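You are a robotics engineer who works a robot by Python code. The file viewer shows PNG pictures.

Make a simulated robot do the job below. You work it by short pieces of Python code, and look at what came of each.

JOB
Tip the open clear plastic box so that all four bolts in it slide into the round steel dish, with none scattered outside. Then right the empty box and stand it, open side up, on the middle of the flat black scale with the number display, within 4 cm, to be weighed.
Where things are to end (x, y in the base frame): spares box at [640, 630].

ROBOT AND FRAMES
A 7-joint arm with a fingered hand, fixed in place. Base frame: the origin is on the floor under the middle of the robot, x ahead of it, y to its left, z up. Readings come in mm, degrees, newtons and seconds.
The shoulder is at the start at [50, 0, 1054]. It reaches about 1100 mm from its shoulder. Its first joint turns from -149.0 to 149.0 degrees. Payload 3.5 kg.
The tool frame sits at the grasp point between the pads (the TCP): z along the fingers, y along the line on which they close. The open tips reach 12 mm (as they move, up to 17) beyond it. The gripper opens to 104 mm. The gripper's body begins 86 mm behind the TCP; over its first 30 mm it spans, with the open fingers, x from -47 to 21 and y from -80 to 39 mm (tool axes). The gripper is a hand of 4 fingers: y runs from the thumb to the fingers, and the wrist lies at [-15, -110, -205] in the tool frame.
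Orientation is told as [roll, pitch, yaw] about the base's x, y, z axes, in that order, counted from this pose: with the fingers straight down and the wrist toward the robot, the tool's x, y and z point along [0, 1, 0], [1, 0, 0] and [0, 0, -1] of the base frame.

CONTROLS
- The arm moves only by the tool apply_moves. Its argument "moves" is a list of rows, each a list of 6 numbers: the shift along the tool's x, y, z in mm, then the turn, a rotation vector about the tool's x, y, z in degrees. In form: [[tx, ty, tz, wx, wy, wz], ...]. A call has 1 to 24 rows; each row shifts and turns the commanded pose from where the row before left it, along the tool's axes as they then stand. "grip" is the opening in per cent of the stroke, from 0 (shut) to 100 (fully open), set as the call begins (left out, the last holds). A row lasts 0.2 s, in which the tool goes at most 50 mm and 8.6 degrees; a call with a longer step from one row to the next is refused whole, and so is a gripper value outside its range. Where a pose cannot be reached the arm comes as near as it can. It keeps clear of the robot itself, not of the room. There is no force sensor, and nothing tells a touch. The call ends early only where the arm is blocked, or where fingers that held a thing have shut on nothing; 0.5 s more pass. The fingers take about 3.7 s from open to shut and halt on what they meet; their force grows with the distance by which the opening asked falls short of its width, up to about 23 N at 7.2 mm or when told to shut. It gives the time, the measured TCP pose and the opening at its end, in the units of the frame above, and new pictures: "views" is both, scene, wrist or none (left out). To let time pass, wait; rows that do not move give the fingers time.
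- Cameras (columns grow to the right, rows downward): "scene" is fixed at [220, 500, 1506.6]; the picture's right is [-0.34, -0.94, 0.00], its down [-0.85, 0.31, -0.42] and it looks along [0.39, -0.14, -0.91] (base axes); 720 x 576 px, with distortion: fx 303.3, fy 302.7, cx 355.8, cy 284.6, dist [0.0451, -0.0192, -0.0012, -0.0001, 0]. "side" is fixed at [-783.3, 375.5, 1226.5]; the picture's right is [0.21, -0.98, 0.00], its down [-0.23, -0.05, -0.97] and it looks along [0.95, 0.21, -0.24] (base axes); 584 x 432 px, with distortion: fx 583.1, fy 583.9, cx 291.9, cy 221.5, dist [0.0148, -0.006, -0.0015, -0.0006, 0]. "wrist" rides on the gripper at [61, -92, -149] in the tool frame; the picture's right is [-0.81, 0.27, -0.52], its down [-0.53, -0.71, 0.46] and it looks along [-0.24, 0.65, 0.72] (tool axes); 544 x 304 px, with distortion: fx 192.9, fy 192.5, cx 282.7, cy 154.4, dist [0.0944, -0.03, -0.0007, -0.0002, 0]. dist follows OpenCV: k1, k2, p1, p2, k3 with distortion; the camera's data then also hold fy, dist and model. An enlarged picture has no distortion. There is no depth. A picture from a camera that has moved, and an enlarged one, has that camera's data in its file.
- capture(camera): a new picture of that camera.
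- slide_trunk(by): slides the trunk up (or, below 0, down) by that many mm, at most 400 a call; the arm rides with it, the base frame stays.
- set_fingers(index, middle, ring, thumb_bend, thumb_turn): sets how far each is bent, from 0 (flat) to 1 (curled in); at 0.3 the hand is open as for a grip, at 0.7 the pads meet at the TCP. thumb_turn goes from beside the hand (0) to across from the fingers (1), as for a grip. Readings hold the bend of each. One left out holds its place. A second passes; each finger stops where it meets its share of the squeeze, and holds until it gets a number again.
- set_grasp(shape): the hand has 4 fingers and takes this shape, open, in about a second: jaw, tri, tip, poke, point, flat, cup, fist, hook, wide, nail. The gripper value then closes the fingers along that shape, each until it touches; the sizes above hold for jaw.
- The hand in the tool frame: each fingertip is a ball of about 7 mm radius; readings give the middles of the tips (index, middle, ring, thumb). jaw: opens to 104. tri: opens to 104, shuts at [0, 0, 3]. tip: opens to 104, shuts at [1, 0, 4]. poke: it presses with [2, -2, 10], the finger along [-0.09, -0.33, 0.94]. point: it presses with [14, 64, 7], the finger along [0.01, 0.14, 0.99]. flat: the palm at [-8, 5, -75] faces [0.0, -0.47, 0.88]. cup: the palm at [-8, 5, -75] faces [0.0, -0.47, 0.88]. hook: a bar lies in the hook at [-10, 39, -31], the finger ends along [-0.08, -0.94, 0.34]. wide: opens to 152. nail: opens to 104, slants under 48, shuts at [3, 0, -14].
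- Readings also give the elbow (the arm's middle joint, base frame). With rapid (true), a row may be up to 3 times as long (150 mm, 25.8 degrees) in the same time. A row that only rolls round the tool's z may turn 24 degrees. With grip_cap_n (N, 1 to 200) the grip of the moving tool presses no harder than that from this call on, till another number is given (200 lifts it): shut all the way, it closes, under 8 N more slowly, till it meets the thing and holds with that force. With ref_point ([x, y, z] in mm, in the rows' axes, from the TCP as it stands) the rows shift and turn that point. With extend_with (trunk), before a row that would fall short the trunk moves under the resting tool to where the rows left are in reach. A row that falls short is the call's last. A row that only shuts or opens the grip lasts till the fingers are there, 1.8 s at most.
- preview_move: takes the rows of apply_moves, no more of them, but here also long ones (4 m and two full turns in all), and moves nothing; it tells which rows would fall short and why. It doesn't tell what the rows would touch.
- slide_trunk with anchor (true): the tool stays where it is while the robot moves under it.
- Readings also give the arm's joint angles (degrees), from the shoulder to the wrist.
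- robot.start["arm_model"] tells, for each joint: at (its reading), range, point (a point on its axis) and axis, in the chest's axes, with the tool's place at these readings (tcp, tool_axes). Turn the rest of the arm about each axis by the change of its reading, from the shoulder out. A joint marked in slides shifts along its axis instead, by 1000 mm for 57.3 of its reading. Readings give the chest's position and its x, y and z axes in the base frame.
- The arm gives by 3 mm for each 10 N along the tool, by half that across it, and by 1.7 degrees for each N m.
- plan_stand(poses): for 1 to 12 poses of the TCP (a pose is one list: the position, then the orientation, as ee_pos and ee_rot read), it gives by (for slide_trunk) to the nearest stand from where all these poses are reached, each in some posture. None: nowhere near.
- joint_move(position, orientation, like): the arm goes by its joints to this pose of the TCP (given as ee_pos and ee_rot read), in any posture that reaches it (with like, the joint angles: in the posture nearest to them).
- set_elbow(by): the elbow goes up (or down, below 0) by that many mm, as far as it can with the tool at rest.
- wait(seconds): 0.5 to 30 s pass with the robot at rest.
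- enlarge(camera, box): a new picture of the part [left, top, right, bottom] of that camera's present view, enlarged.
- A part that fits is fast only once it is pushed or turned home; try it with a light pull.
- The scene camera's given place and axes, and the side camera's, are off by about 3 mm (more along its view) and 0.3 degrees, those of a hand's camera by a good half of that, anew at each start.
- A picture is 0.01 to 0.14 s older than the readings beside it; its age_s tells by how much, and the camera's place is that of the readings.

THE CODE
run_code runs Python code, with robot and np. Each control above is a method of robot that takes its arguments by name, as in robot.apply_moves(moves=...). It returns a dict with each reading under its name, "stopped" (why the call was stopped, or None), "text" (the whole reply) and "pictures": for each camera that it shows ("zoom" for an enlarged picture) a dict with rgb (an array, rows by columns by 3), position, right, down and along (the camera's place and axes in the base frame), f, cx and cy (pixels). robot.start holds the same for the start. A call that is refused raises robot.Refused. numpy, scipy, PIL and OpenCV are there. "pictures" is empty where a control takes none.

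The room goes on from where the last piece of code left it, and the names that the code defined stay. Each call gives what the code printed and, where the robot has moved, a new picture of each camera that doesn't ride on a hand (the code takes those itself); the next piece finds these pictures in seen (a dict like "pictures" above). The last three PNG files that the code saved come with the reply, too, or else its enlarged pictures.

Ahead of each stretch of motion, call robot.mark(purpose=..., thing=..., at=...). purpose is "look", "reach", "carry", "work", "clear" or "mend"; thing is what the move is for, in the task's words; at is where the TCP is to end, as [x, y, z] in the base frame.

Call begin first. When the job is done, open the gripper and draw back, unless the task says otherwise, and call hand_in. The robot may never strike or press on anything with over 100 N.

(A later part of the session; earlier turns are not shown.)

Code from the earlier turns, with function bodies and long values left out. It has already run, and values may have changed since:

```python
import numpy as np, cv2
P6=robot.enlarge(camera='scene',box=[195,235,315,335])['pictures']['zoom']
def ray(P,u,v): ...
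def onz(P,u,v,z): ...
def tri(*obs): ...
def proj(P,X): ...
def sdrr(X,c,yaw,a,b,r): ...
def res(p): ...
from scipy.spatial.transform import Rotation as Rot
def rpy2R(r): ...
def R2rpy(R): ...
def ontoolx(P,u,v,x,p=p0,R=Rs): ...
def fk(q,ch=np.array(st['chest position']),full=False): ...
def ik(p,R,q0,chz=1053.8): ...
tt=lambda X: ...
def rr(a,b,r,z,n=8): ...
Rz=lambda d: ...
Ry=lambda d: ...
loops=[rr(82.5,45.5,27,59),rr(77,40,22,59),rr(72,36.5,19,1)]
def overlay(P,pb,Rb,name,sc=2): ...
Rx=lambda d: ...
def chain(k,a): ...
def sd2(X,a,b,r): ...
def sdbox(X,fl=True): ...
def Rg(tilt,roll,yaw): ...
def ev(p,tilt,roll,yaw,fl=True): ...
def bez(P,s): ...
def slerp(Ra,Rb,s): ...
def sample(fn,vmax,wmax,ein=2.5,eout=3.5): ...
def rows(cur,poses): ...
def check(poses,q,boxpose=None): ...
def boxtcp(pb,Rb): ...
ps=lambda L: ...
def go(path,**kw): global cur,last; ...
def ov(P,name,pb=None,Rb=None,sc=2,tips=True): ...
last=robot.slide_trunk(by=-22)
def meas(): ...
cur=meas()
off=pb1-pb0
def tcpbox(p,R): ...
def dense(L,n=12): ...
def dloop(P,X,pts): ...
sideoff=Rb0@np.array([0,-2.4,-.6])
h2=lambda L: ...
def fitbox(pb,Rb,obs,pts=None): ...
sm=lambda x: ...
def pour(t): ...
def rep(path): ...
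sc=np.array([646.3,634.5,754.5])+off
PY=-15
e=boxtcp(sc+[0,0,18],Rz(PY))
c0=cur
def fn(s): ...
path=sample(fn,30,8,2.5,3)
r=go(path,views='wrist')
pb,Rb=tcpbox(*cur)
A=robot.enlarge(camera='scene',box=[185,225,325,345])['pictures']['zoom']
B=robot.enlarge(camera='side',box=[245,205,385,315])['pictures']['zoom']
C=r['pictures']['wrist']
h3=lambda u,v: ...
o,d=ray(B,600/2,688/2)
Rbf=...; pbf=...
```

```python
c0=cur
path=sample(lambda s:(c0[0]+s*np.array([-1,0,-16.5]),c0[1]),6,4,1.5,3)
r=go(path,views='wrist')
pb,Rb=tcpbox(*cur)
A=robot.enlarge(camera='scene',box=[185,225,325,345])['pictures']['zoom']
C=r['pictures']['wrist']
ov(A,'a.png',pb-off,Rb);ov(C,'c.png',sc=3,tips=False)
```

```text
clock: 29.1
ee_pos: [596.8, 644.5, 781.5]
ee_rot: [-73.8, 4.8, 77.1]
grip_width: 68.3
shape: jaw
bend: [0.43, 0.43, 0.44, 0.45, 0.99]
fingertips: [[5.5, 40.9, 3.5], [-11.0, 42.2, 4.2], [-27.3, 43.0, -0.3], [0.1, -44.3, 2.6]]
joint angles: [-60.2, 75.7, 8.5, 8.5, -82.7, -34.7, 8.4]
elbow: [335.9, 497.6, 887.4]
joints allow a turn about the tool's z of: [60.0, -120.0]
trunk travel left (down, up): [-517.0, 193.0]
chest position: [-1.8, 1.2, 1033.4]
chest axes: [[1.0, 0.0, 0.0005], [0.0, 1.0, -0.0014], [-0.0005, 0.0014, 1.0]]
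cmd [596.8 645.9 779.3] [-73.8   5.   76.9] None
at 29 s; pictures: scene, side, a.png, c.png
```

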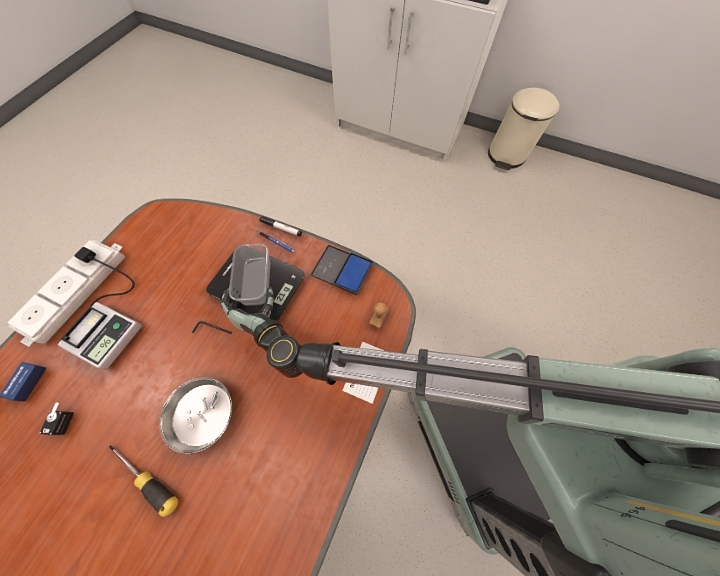

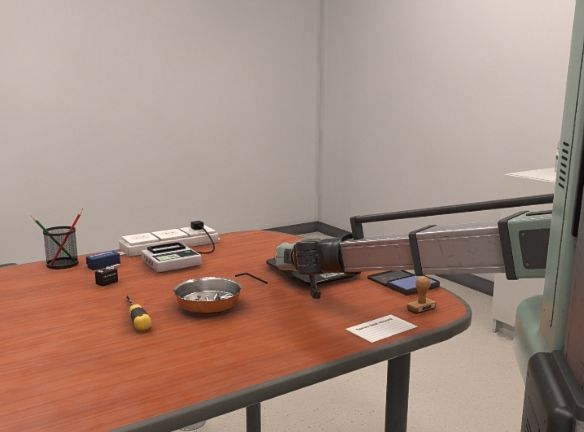

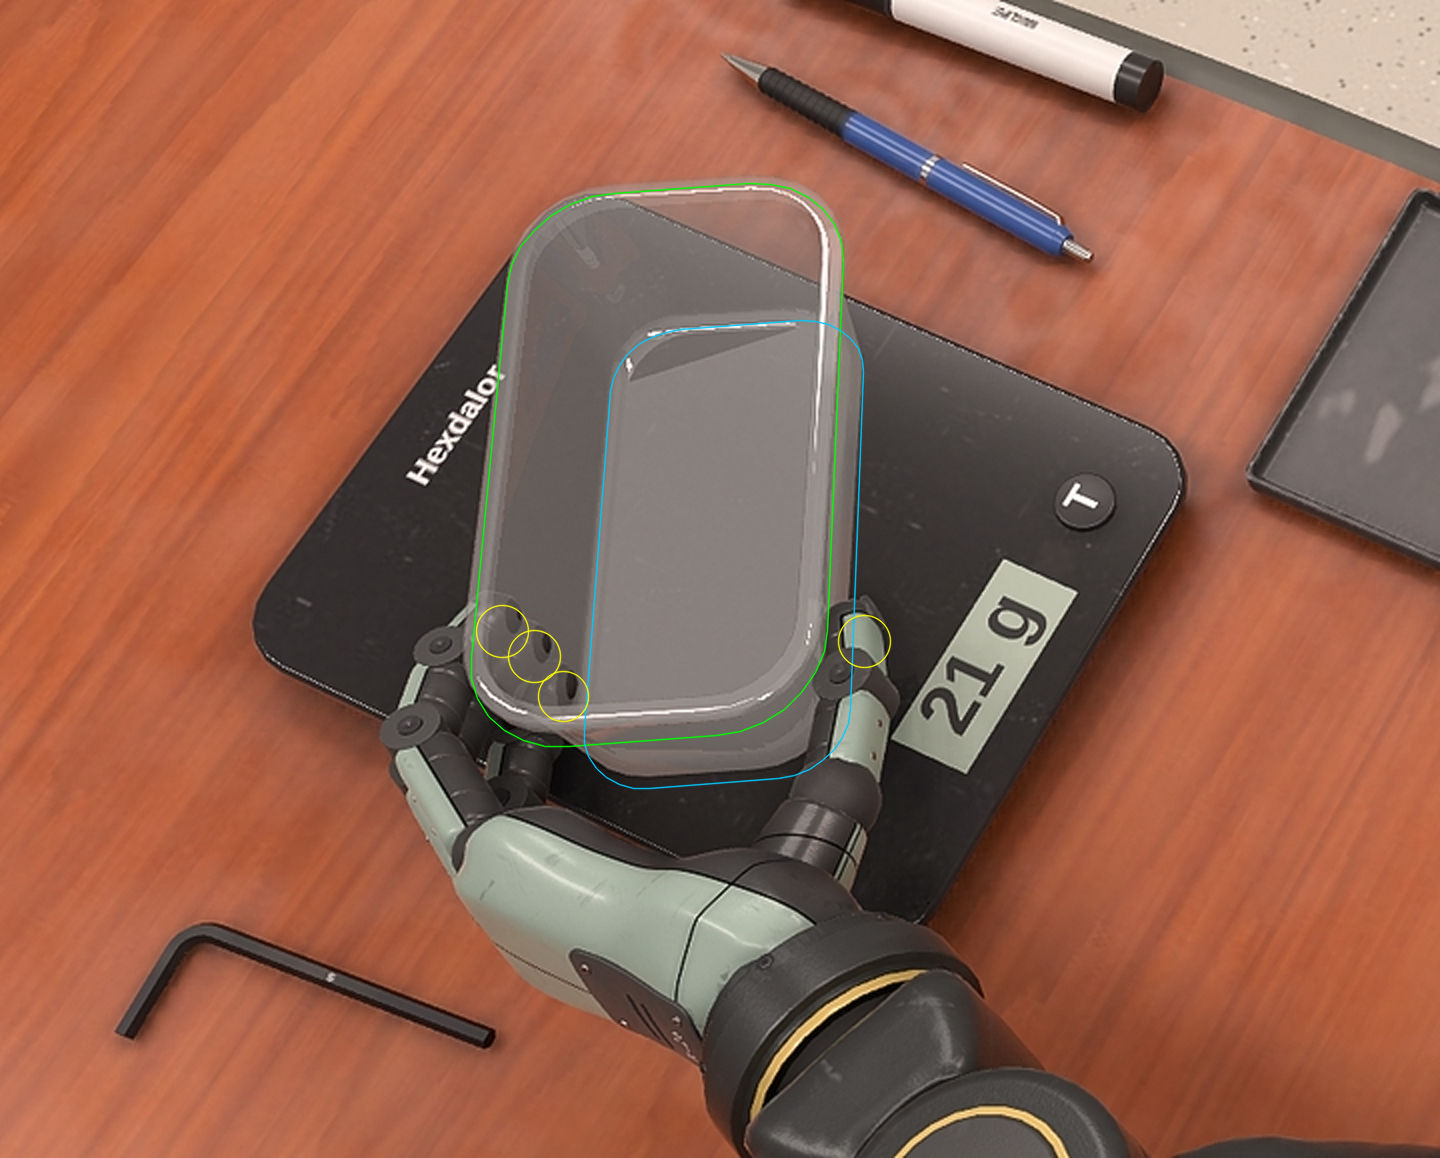

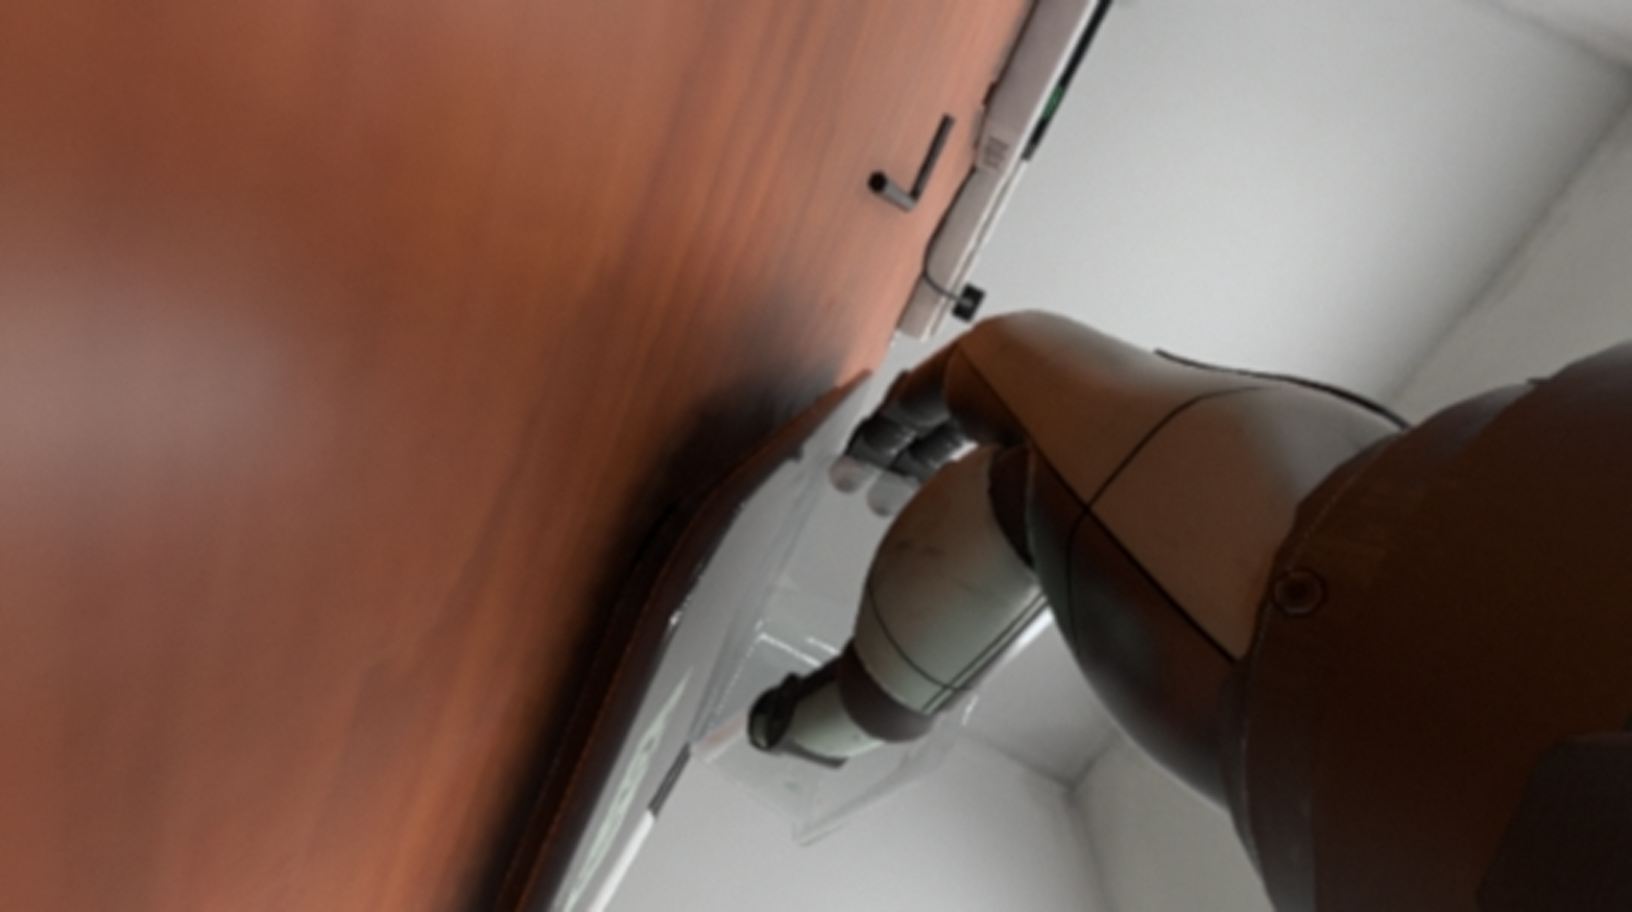

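```python
r=go([(cur[0]+[0,0,-2.],cur[1])])
u=Rz(PY)[:,0];c0=cur
endp=c0[0]-105*u+[0,0,105]
robot.mark(purpose='clear',thing='empty plastic box on the scale',at=[float(x) for x in endp])
r=go([cur],grip=100,views='wrist')
pbs=np.array([646,632,755.]);Rbs=Rz(PY)
path=sample(lambda s:(bez([c0[0],c0[0]-70*u+[0,0,8],c0[0]-95*u+[0,0,35],endp],s),c0[1]),25,4,3,3)
check(path,last['joint angles'],(pbs,Rbs));print(robot.preview_move(moves=rows(cur,path))['text'])
A=robot.enlarge(camera='scene',box=[185,225,325,345])['pictures']['zoom']
ov(A,'a.png',pbs-off,Rbs);ov(r['pictures']['wrist'],'c.png',sc=3,tips=False)
```

```text
clock: 29.6
ee_pos: [595.0, 645.4, 778.2]
ee_rot: [-73.8, 4.8, 77.1]
grip_width: 68.3
shape: jaw
bend: [0.43, 0.43, 0.44, 0.45, 0.99]
fingertips: [[5.5, 40.9, 3.5], [-11.0, 42.2, 4.2], [-27.3, 43.0, -0.3], [0.1, -44.3, 2.6]]
joint angles: [-60.2, 75.5, 8.5, 8.5, -83.0, -34.8, 8.8]
elbow: [338.3, 501.0, 882.7]
joints allow a turn about the tool's z of: [60.0, -120.0]
trunk travel left (down, up): [-517.0, 193.0]
chest position: [-1.8, 1.2, 1033.4]
chest axes: [[1.0, 0.0, 0.0006], [0.0, 1.0, -0.0013], [-0.0006, 0.0013, 1.0]]
cmd [596.8 645.9 777.3] [-73.8   5.   76.9] None
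clock: 31.6
ee_pos: [594.9, 645.4, 777.9]
ee_rot: [-73.8, 4.8, 77.0]
grip_width: 97.5
shape: jaw
bend: [0.31, 0.3, 0.3, 0.34, 0.97]
fingertips: [[5.9, 57.6, 3.0], [-11.4, 58.7, 4.6], [-26.6, 58.5, -0.2], [-0.5, -59.1, 1.6]]
joint angles: [-60.2, 75.5, 8.5, 8.5, -82.9, -34.8, 8.7]
elbow: [338.3, 501.0, 882.7]
joints allow a turn about the tool's z of: [60.0, -120.0]
trunk travel left (down, up): [-517.0, 193.0]
chest position: [-1.8, 1.2, 1033.4]
chest axes: [[1.0, 0.0, 0.0006], [0.0, 1.0, -0.0013], [-0.0006, 0.0013, 1.0]]
cmd [596.8 645.9 777.3] [-73.8   5.   76.9] None
[591.8 647.2 777.9] [-73.8   5.   76.9] [-60.7  73.8   8.7   8.7 -85.1 -35.2  11.3] 0.0 low 749 box 8.2
[579.7 650.4 779.9] [-73.8   5.   76.9] [-61.7  73.9   8.6   8.6 -84.9 -36.2  11.3] 0.0 low 751 box 11.6
[560.9 655.5 784.7] [-73.8   5.   76.9] [-63.4  74.2   8.4   8.4 -84.2 -37.8  11.1] 0.0 low 756 box 17.4
[541.1 660.8 793.4] [-73.8   5.   76.9] [-65.1  74.8   8.3   8.3 -83.2 -39.5  10.5] 0.0 low 764 box 30.1
[524.1 665.3 806.8] [-73.8   5.   76.9] [-66.6  75.9   8.1   8.1 -81.9 -41.1   9.2] 0.0 low 778 box 42.9
[511.4 668.7 824.8] [-73.8   5.   76.9] [-67.7  77.3   7.9   7.9 -80.2 -42.4   7.3] 0.0 low 796 box 56.3
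[503.1 671.  845.3] [-73.8   5.   76.9] [-68.5  79.    7.8   7.8 -78.4 -43.4   5. ] 0.0 low 816 box 69.4
[498.3 672.3 864.7] [-73.8   5.   76.9] [-68.9  80.6   7.7   7.7 -76.8 -44.2   2.9] 0.0 low 836 box 80.7
[496.1 672.8 877.2] [-73.8   5.   76.9] [-69.1  81.7   7.6   7.6 -75.8 -44.6   1.5] 0.0 low 848 box 88.6
[495.3 673.  882.3] [-73.8   5.   76.9] [-69.2  82.1   7.6   7.6 -75.3 -44.8   0.9] 0.0 low 853 box 92.1
every row is in reach
fingertips at the last pose, as now bent (base frame): [[509.0, 726.0, 871.0], [515.0, 728.0, 887.0], [516.0, 730.0, 904.0], [483.0, 614.0, 887.0]]
at 32 s; pictures: scene, side, a.png, c.png
```

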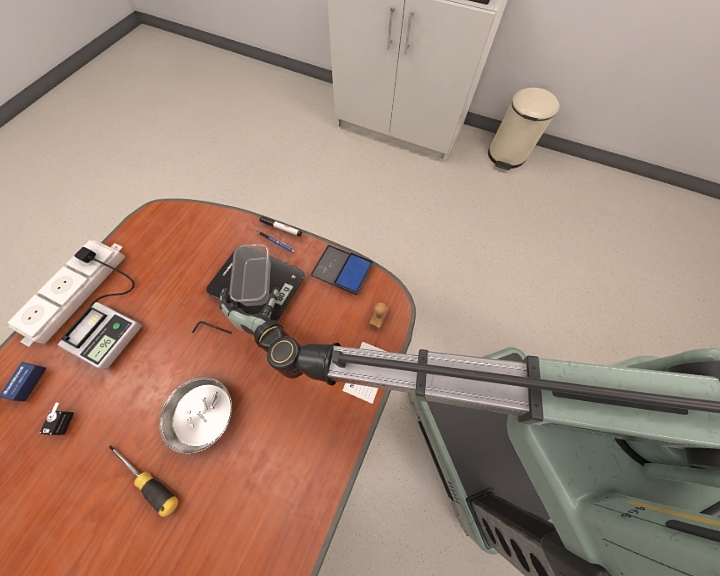

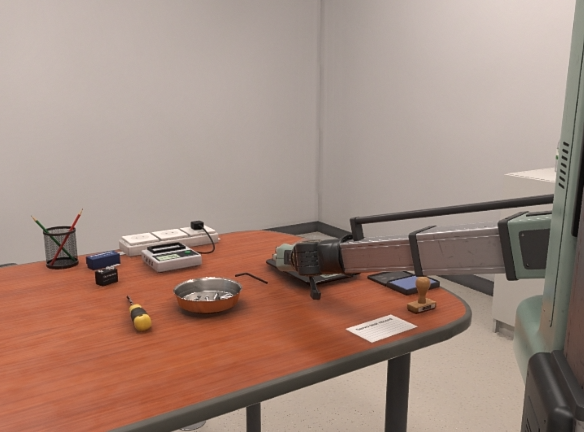

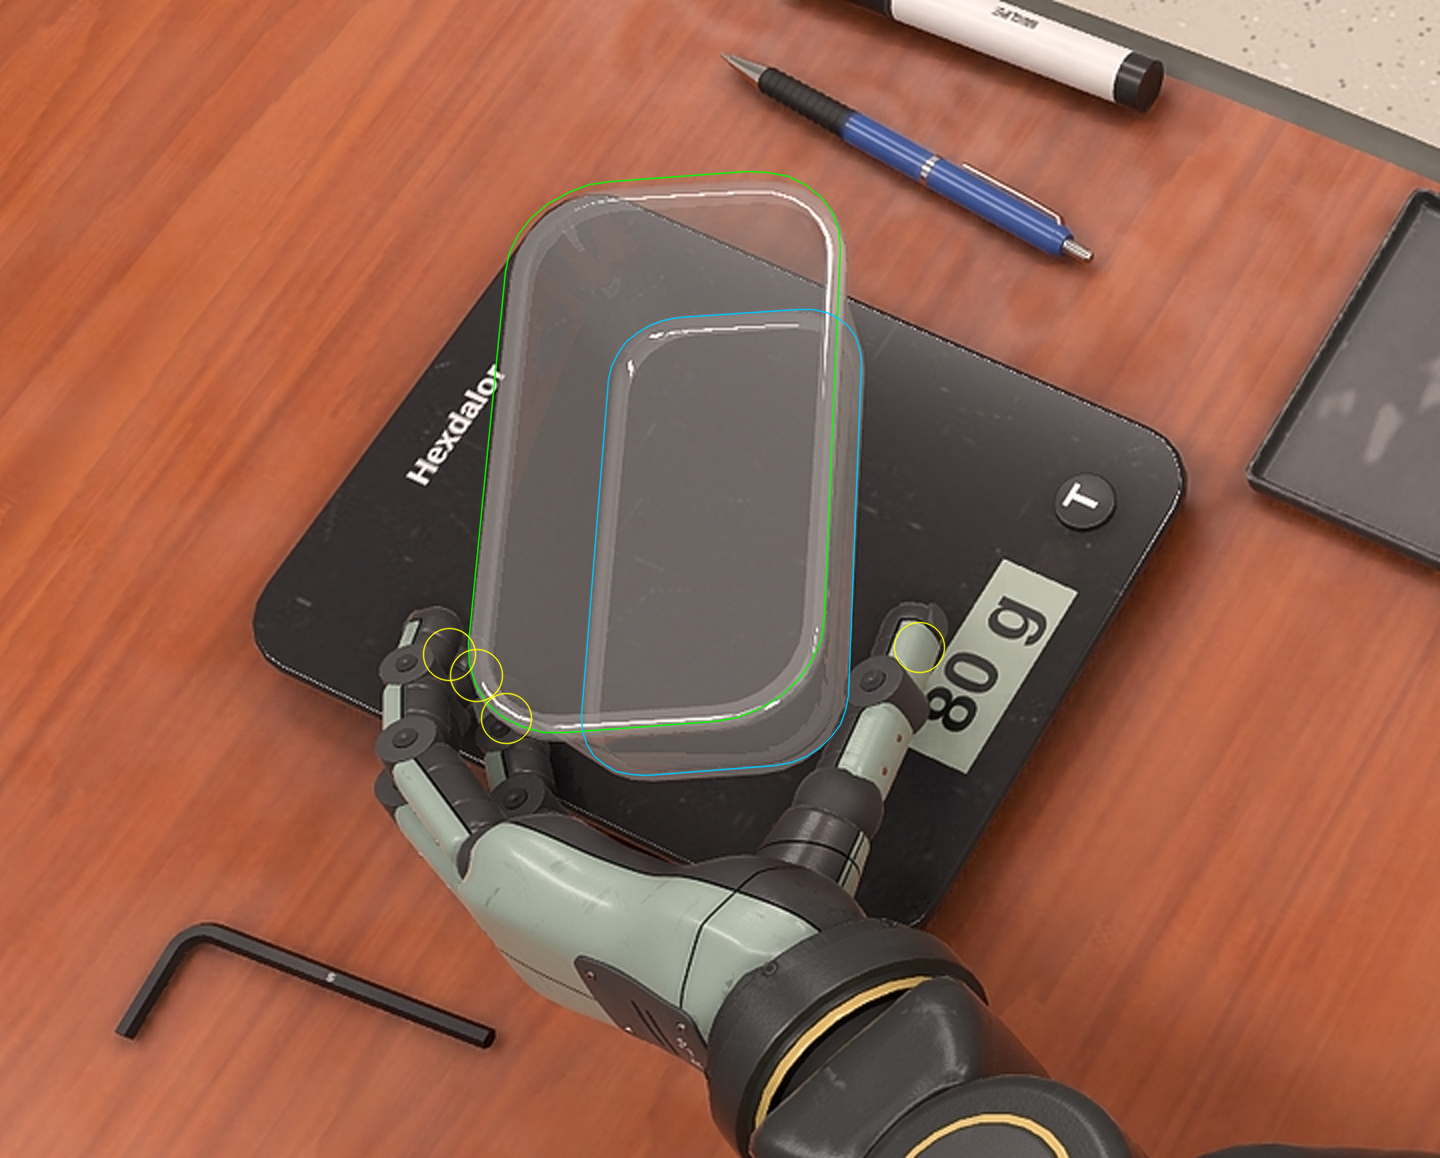

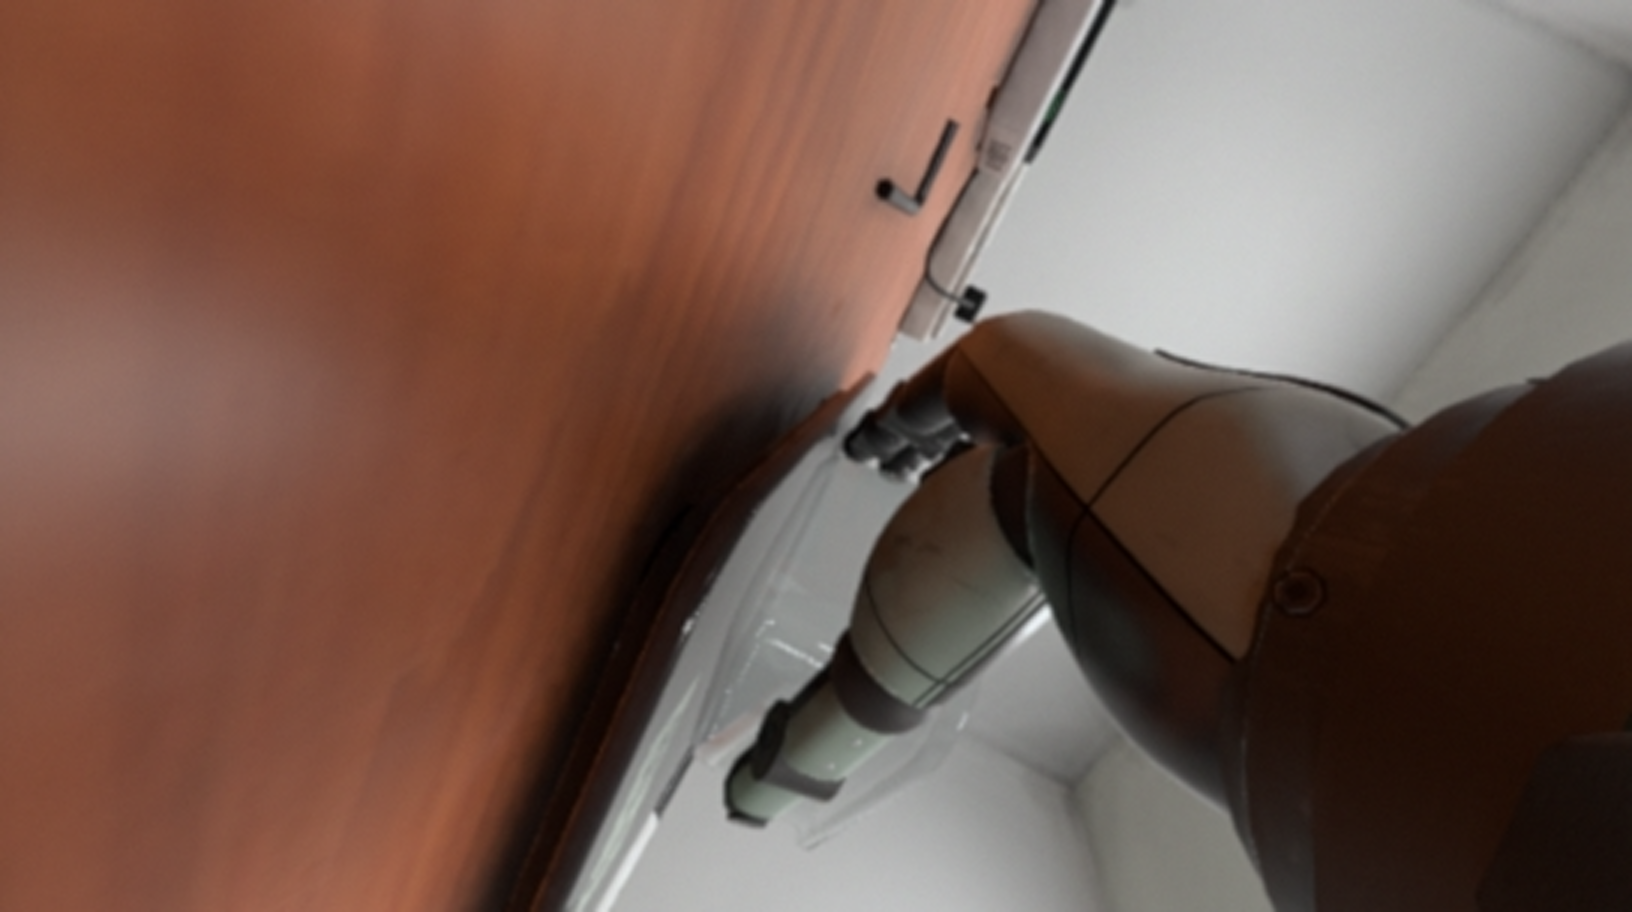

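```python
r=go(path,views='wrist')
A=robot.enlarge(camera='scene',box=[185,225,325,345])['pictures']['zoom']
E=robot.enlarge(camera='scene',box=[140,360,260,470])['pictures']['zoom']
B=robot.enlarge(camera='side',box=[245,205,385,315])['pictures']['zoom']
ov(A,'a.png',np.array([644,631.5,754])-off,Rz(-15.5),tips=False);ov(E,'e.png',sc=1,tips=False);ov(B,'b.png',tips=False)
```

```text
clock: 36.1
ee_pos: [493.2, 671.9, 882.8]
ee_rot: [-73.7, 4.8, 77.0]
grip_width: 97.5
shape: jaw
bend: [0.31, 0.3, 0.3, 0.34, 0.97]
fingertips: [[5.9, 57.6, 3.0], [-11.4, 58.7, 4.6], [-26.6, 58.5, -0.2], [-0.4, -59.6, 0.8]]
joint angles: [-69.2, 84.0, 7.4, 7.4, -73.5, -45.1, -1.4]
elbow: [249.6, 517.5, 977.4]
joints allow a turn about the tool's z of: [140.0, -140.0]
trunk travel left (down, up): [-517.0, 193.0]
chest position: [-2.0, 1.2, 1033.4]
chest axes: [[1.0, 0.0, 0.0007], [0.0, 1.0, -0.0013], [-0.0007, 0.0013, 1.0]]
cmd [495.3 673.  882.3] [-73.8   5.   76.9] None
at 36 s; pictures: scene, side, a.png, e.png, b.png
```

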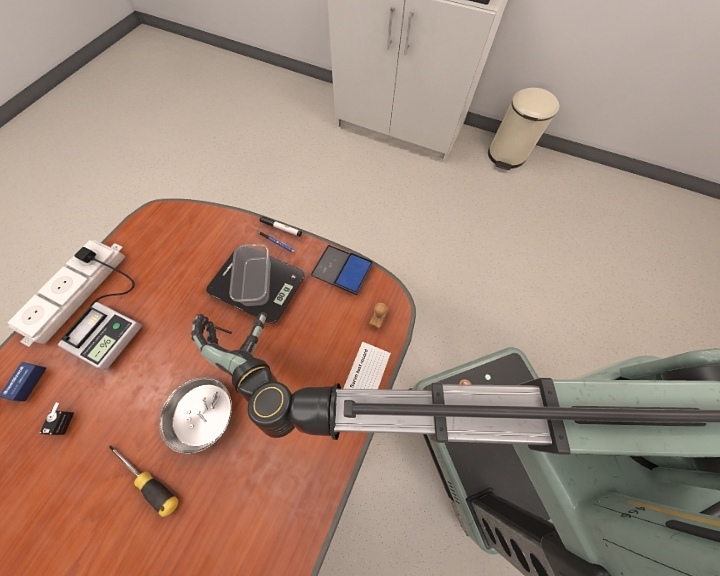

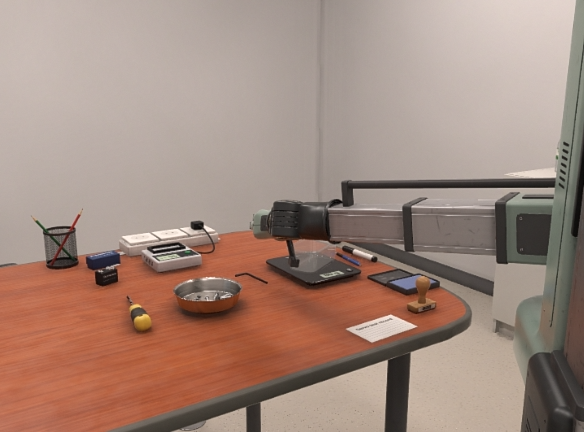

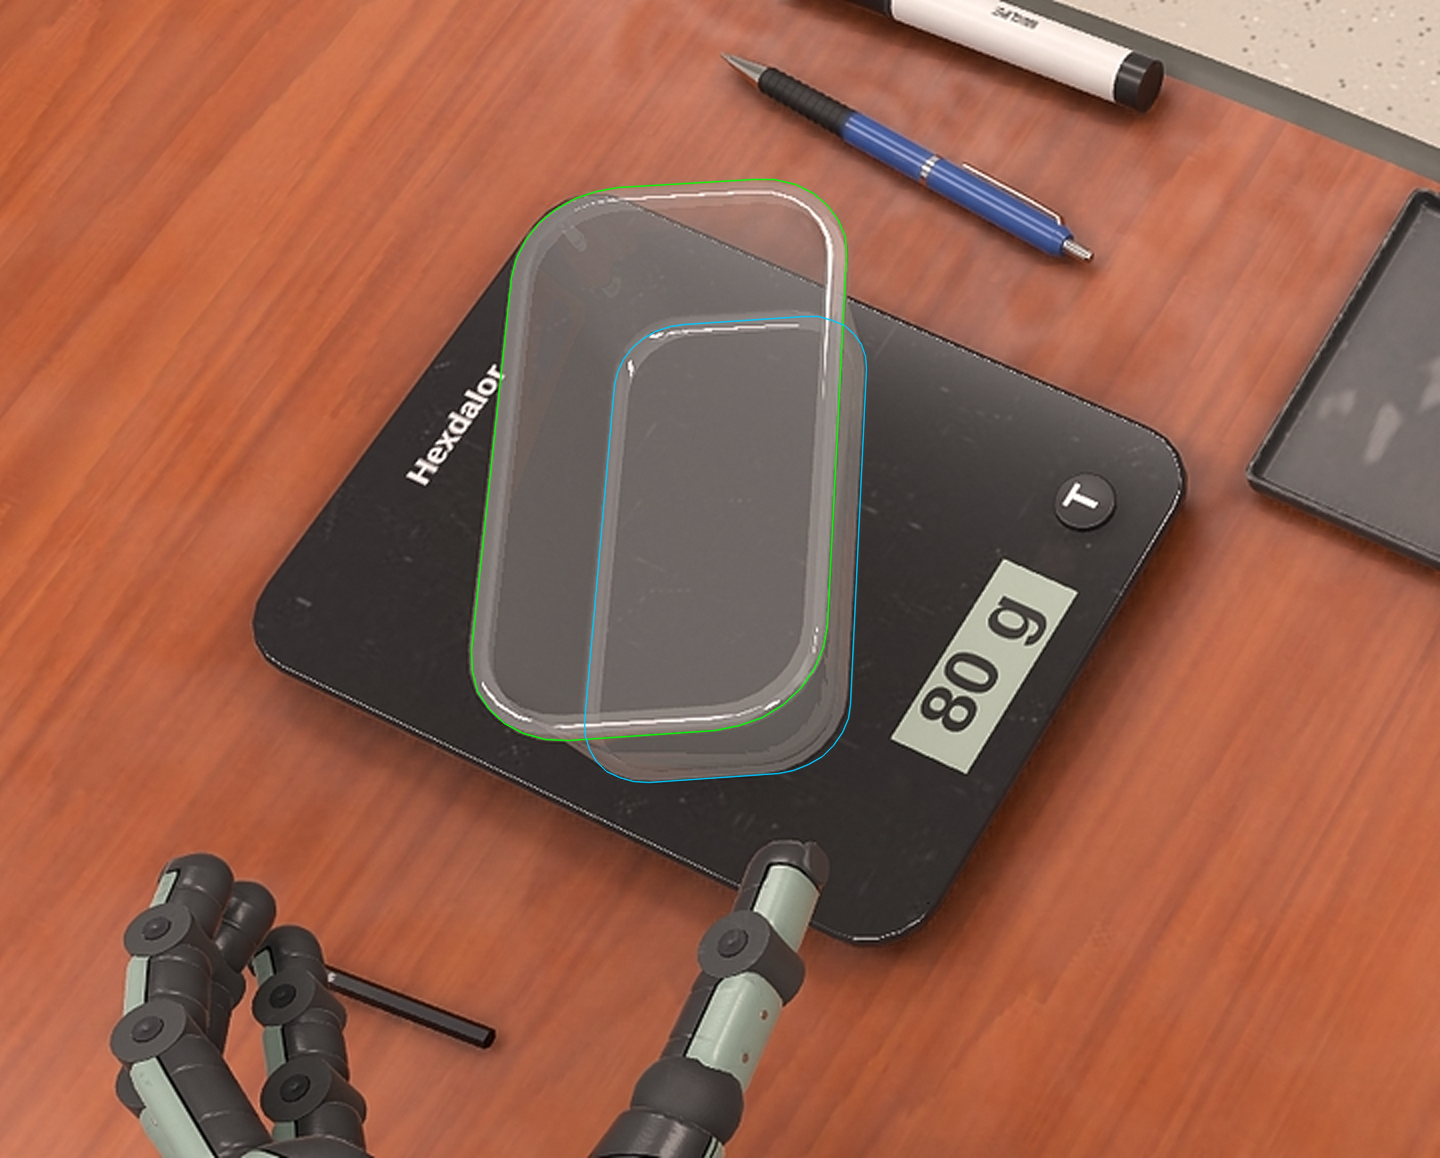

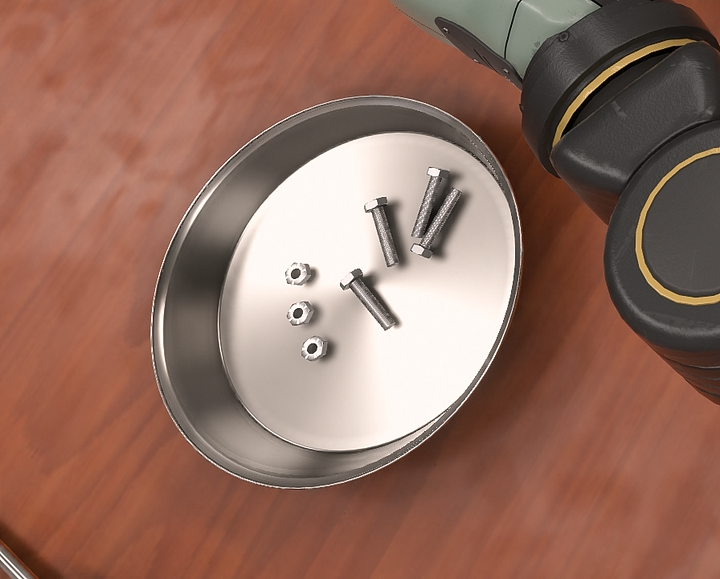

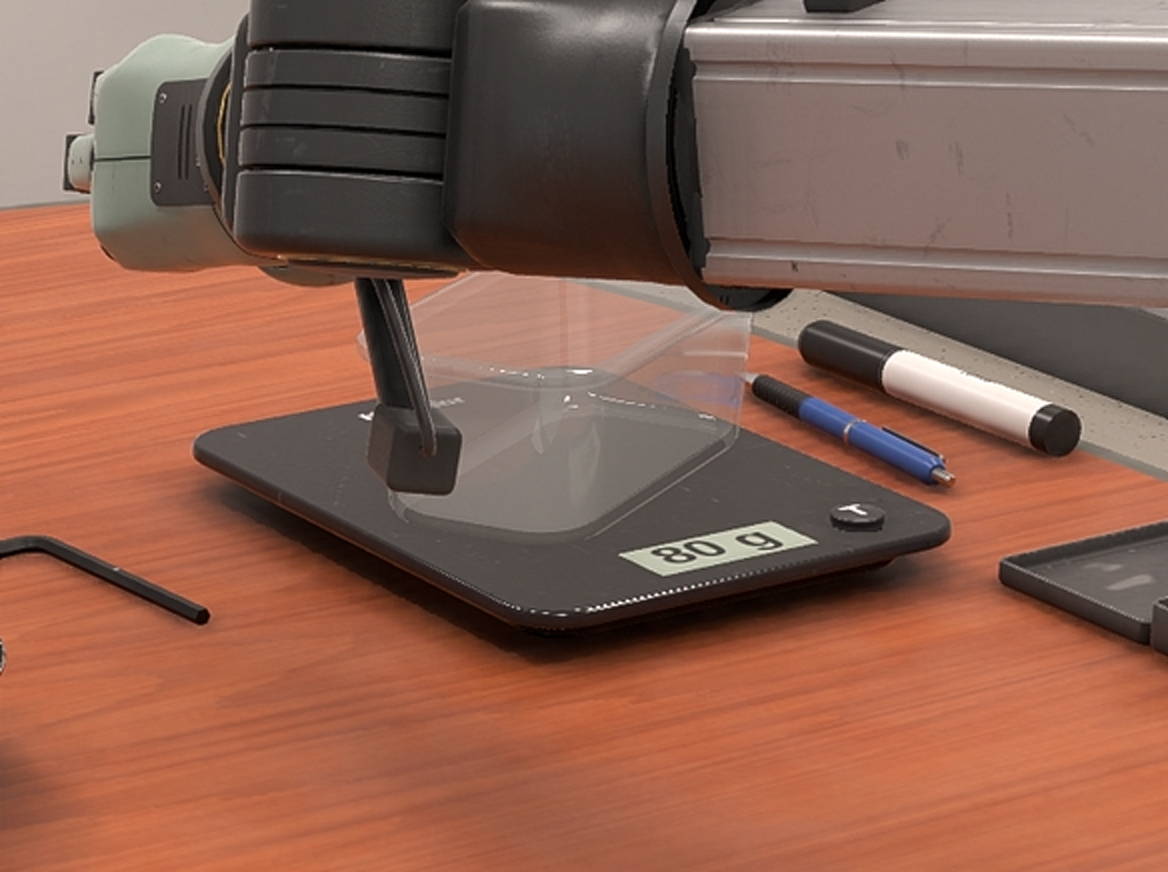

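Request:
hand_in()

```text
Handed in.
```

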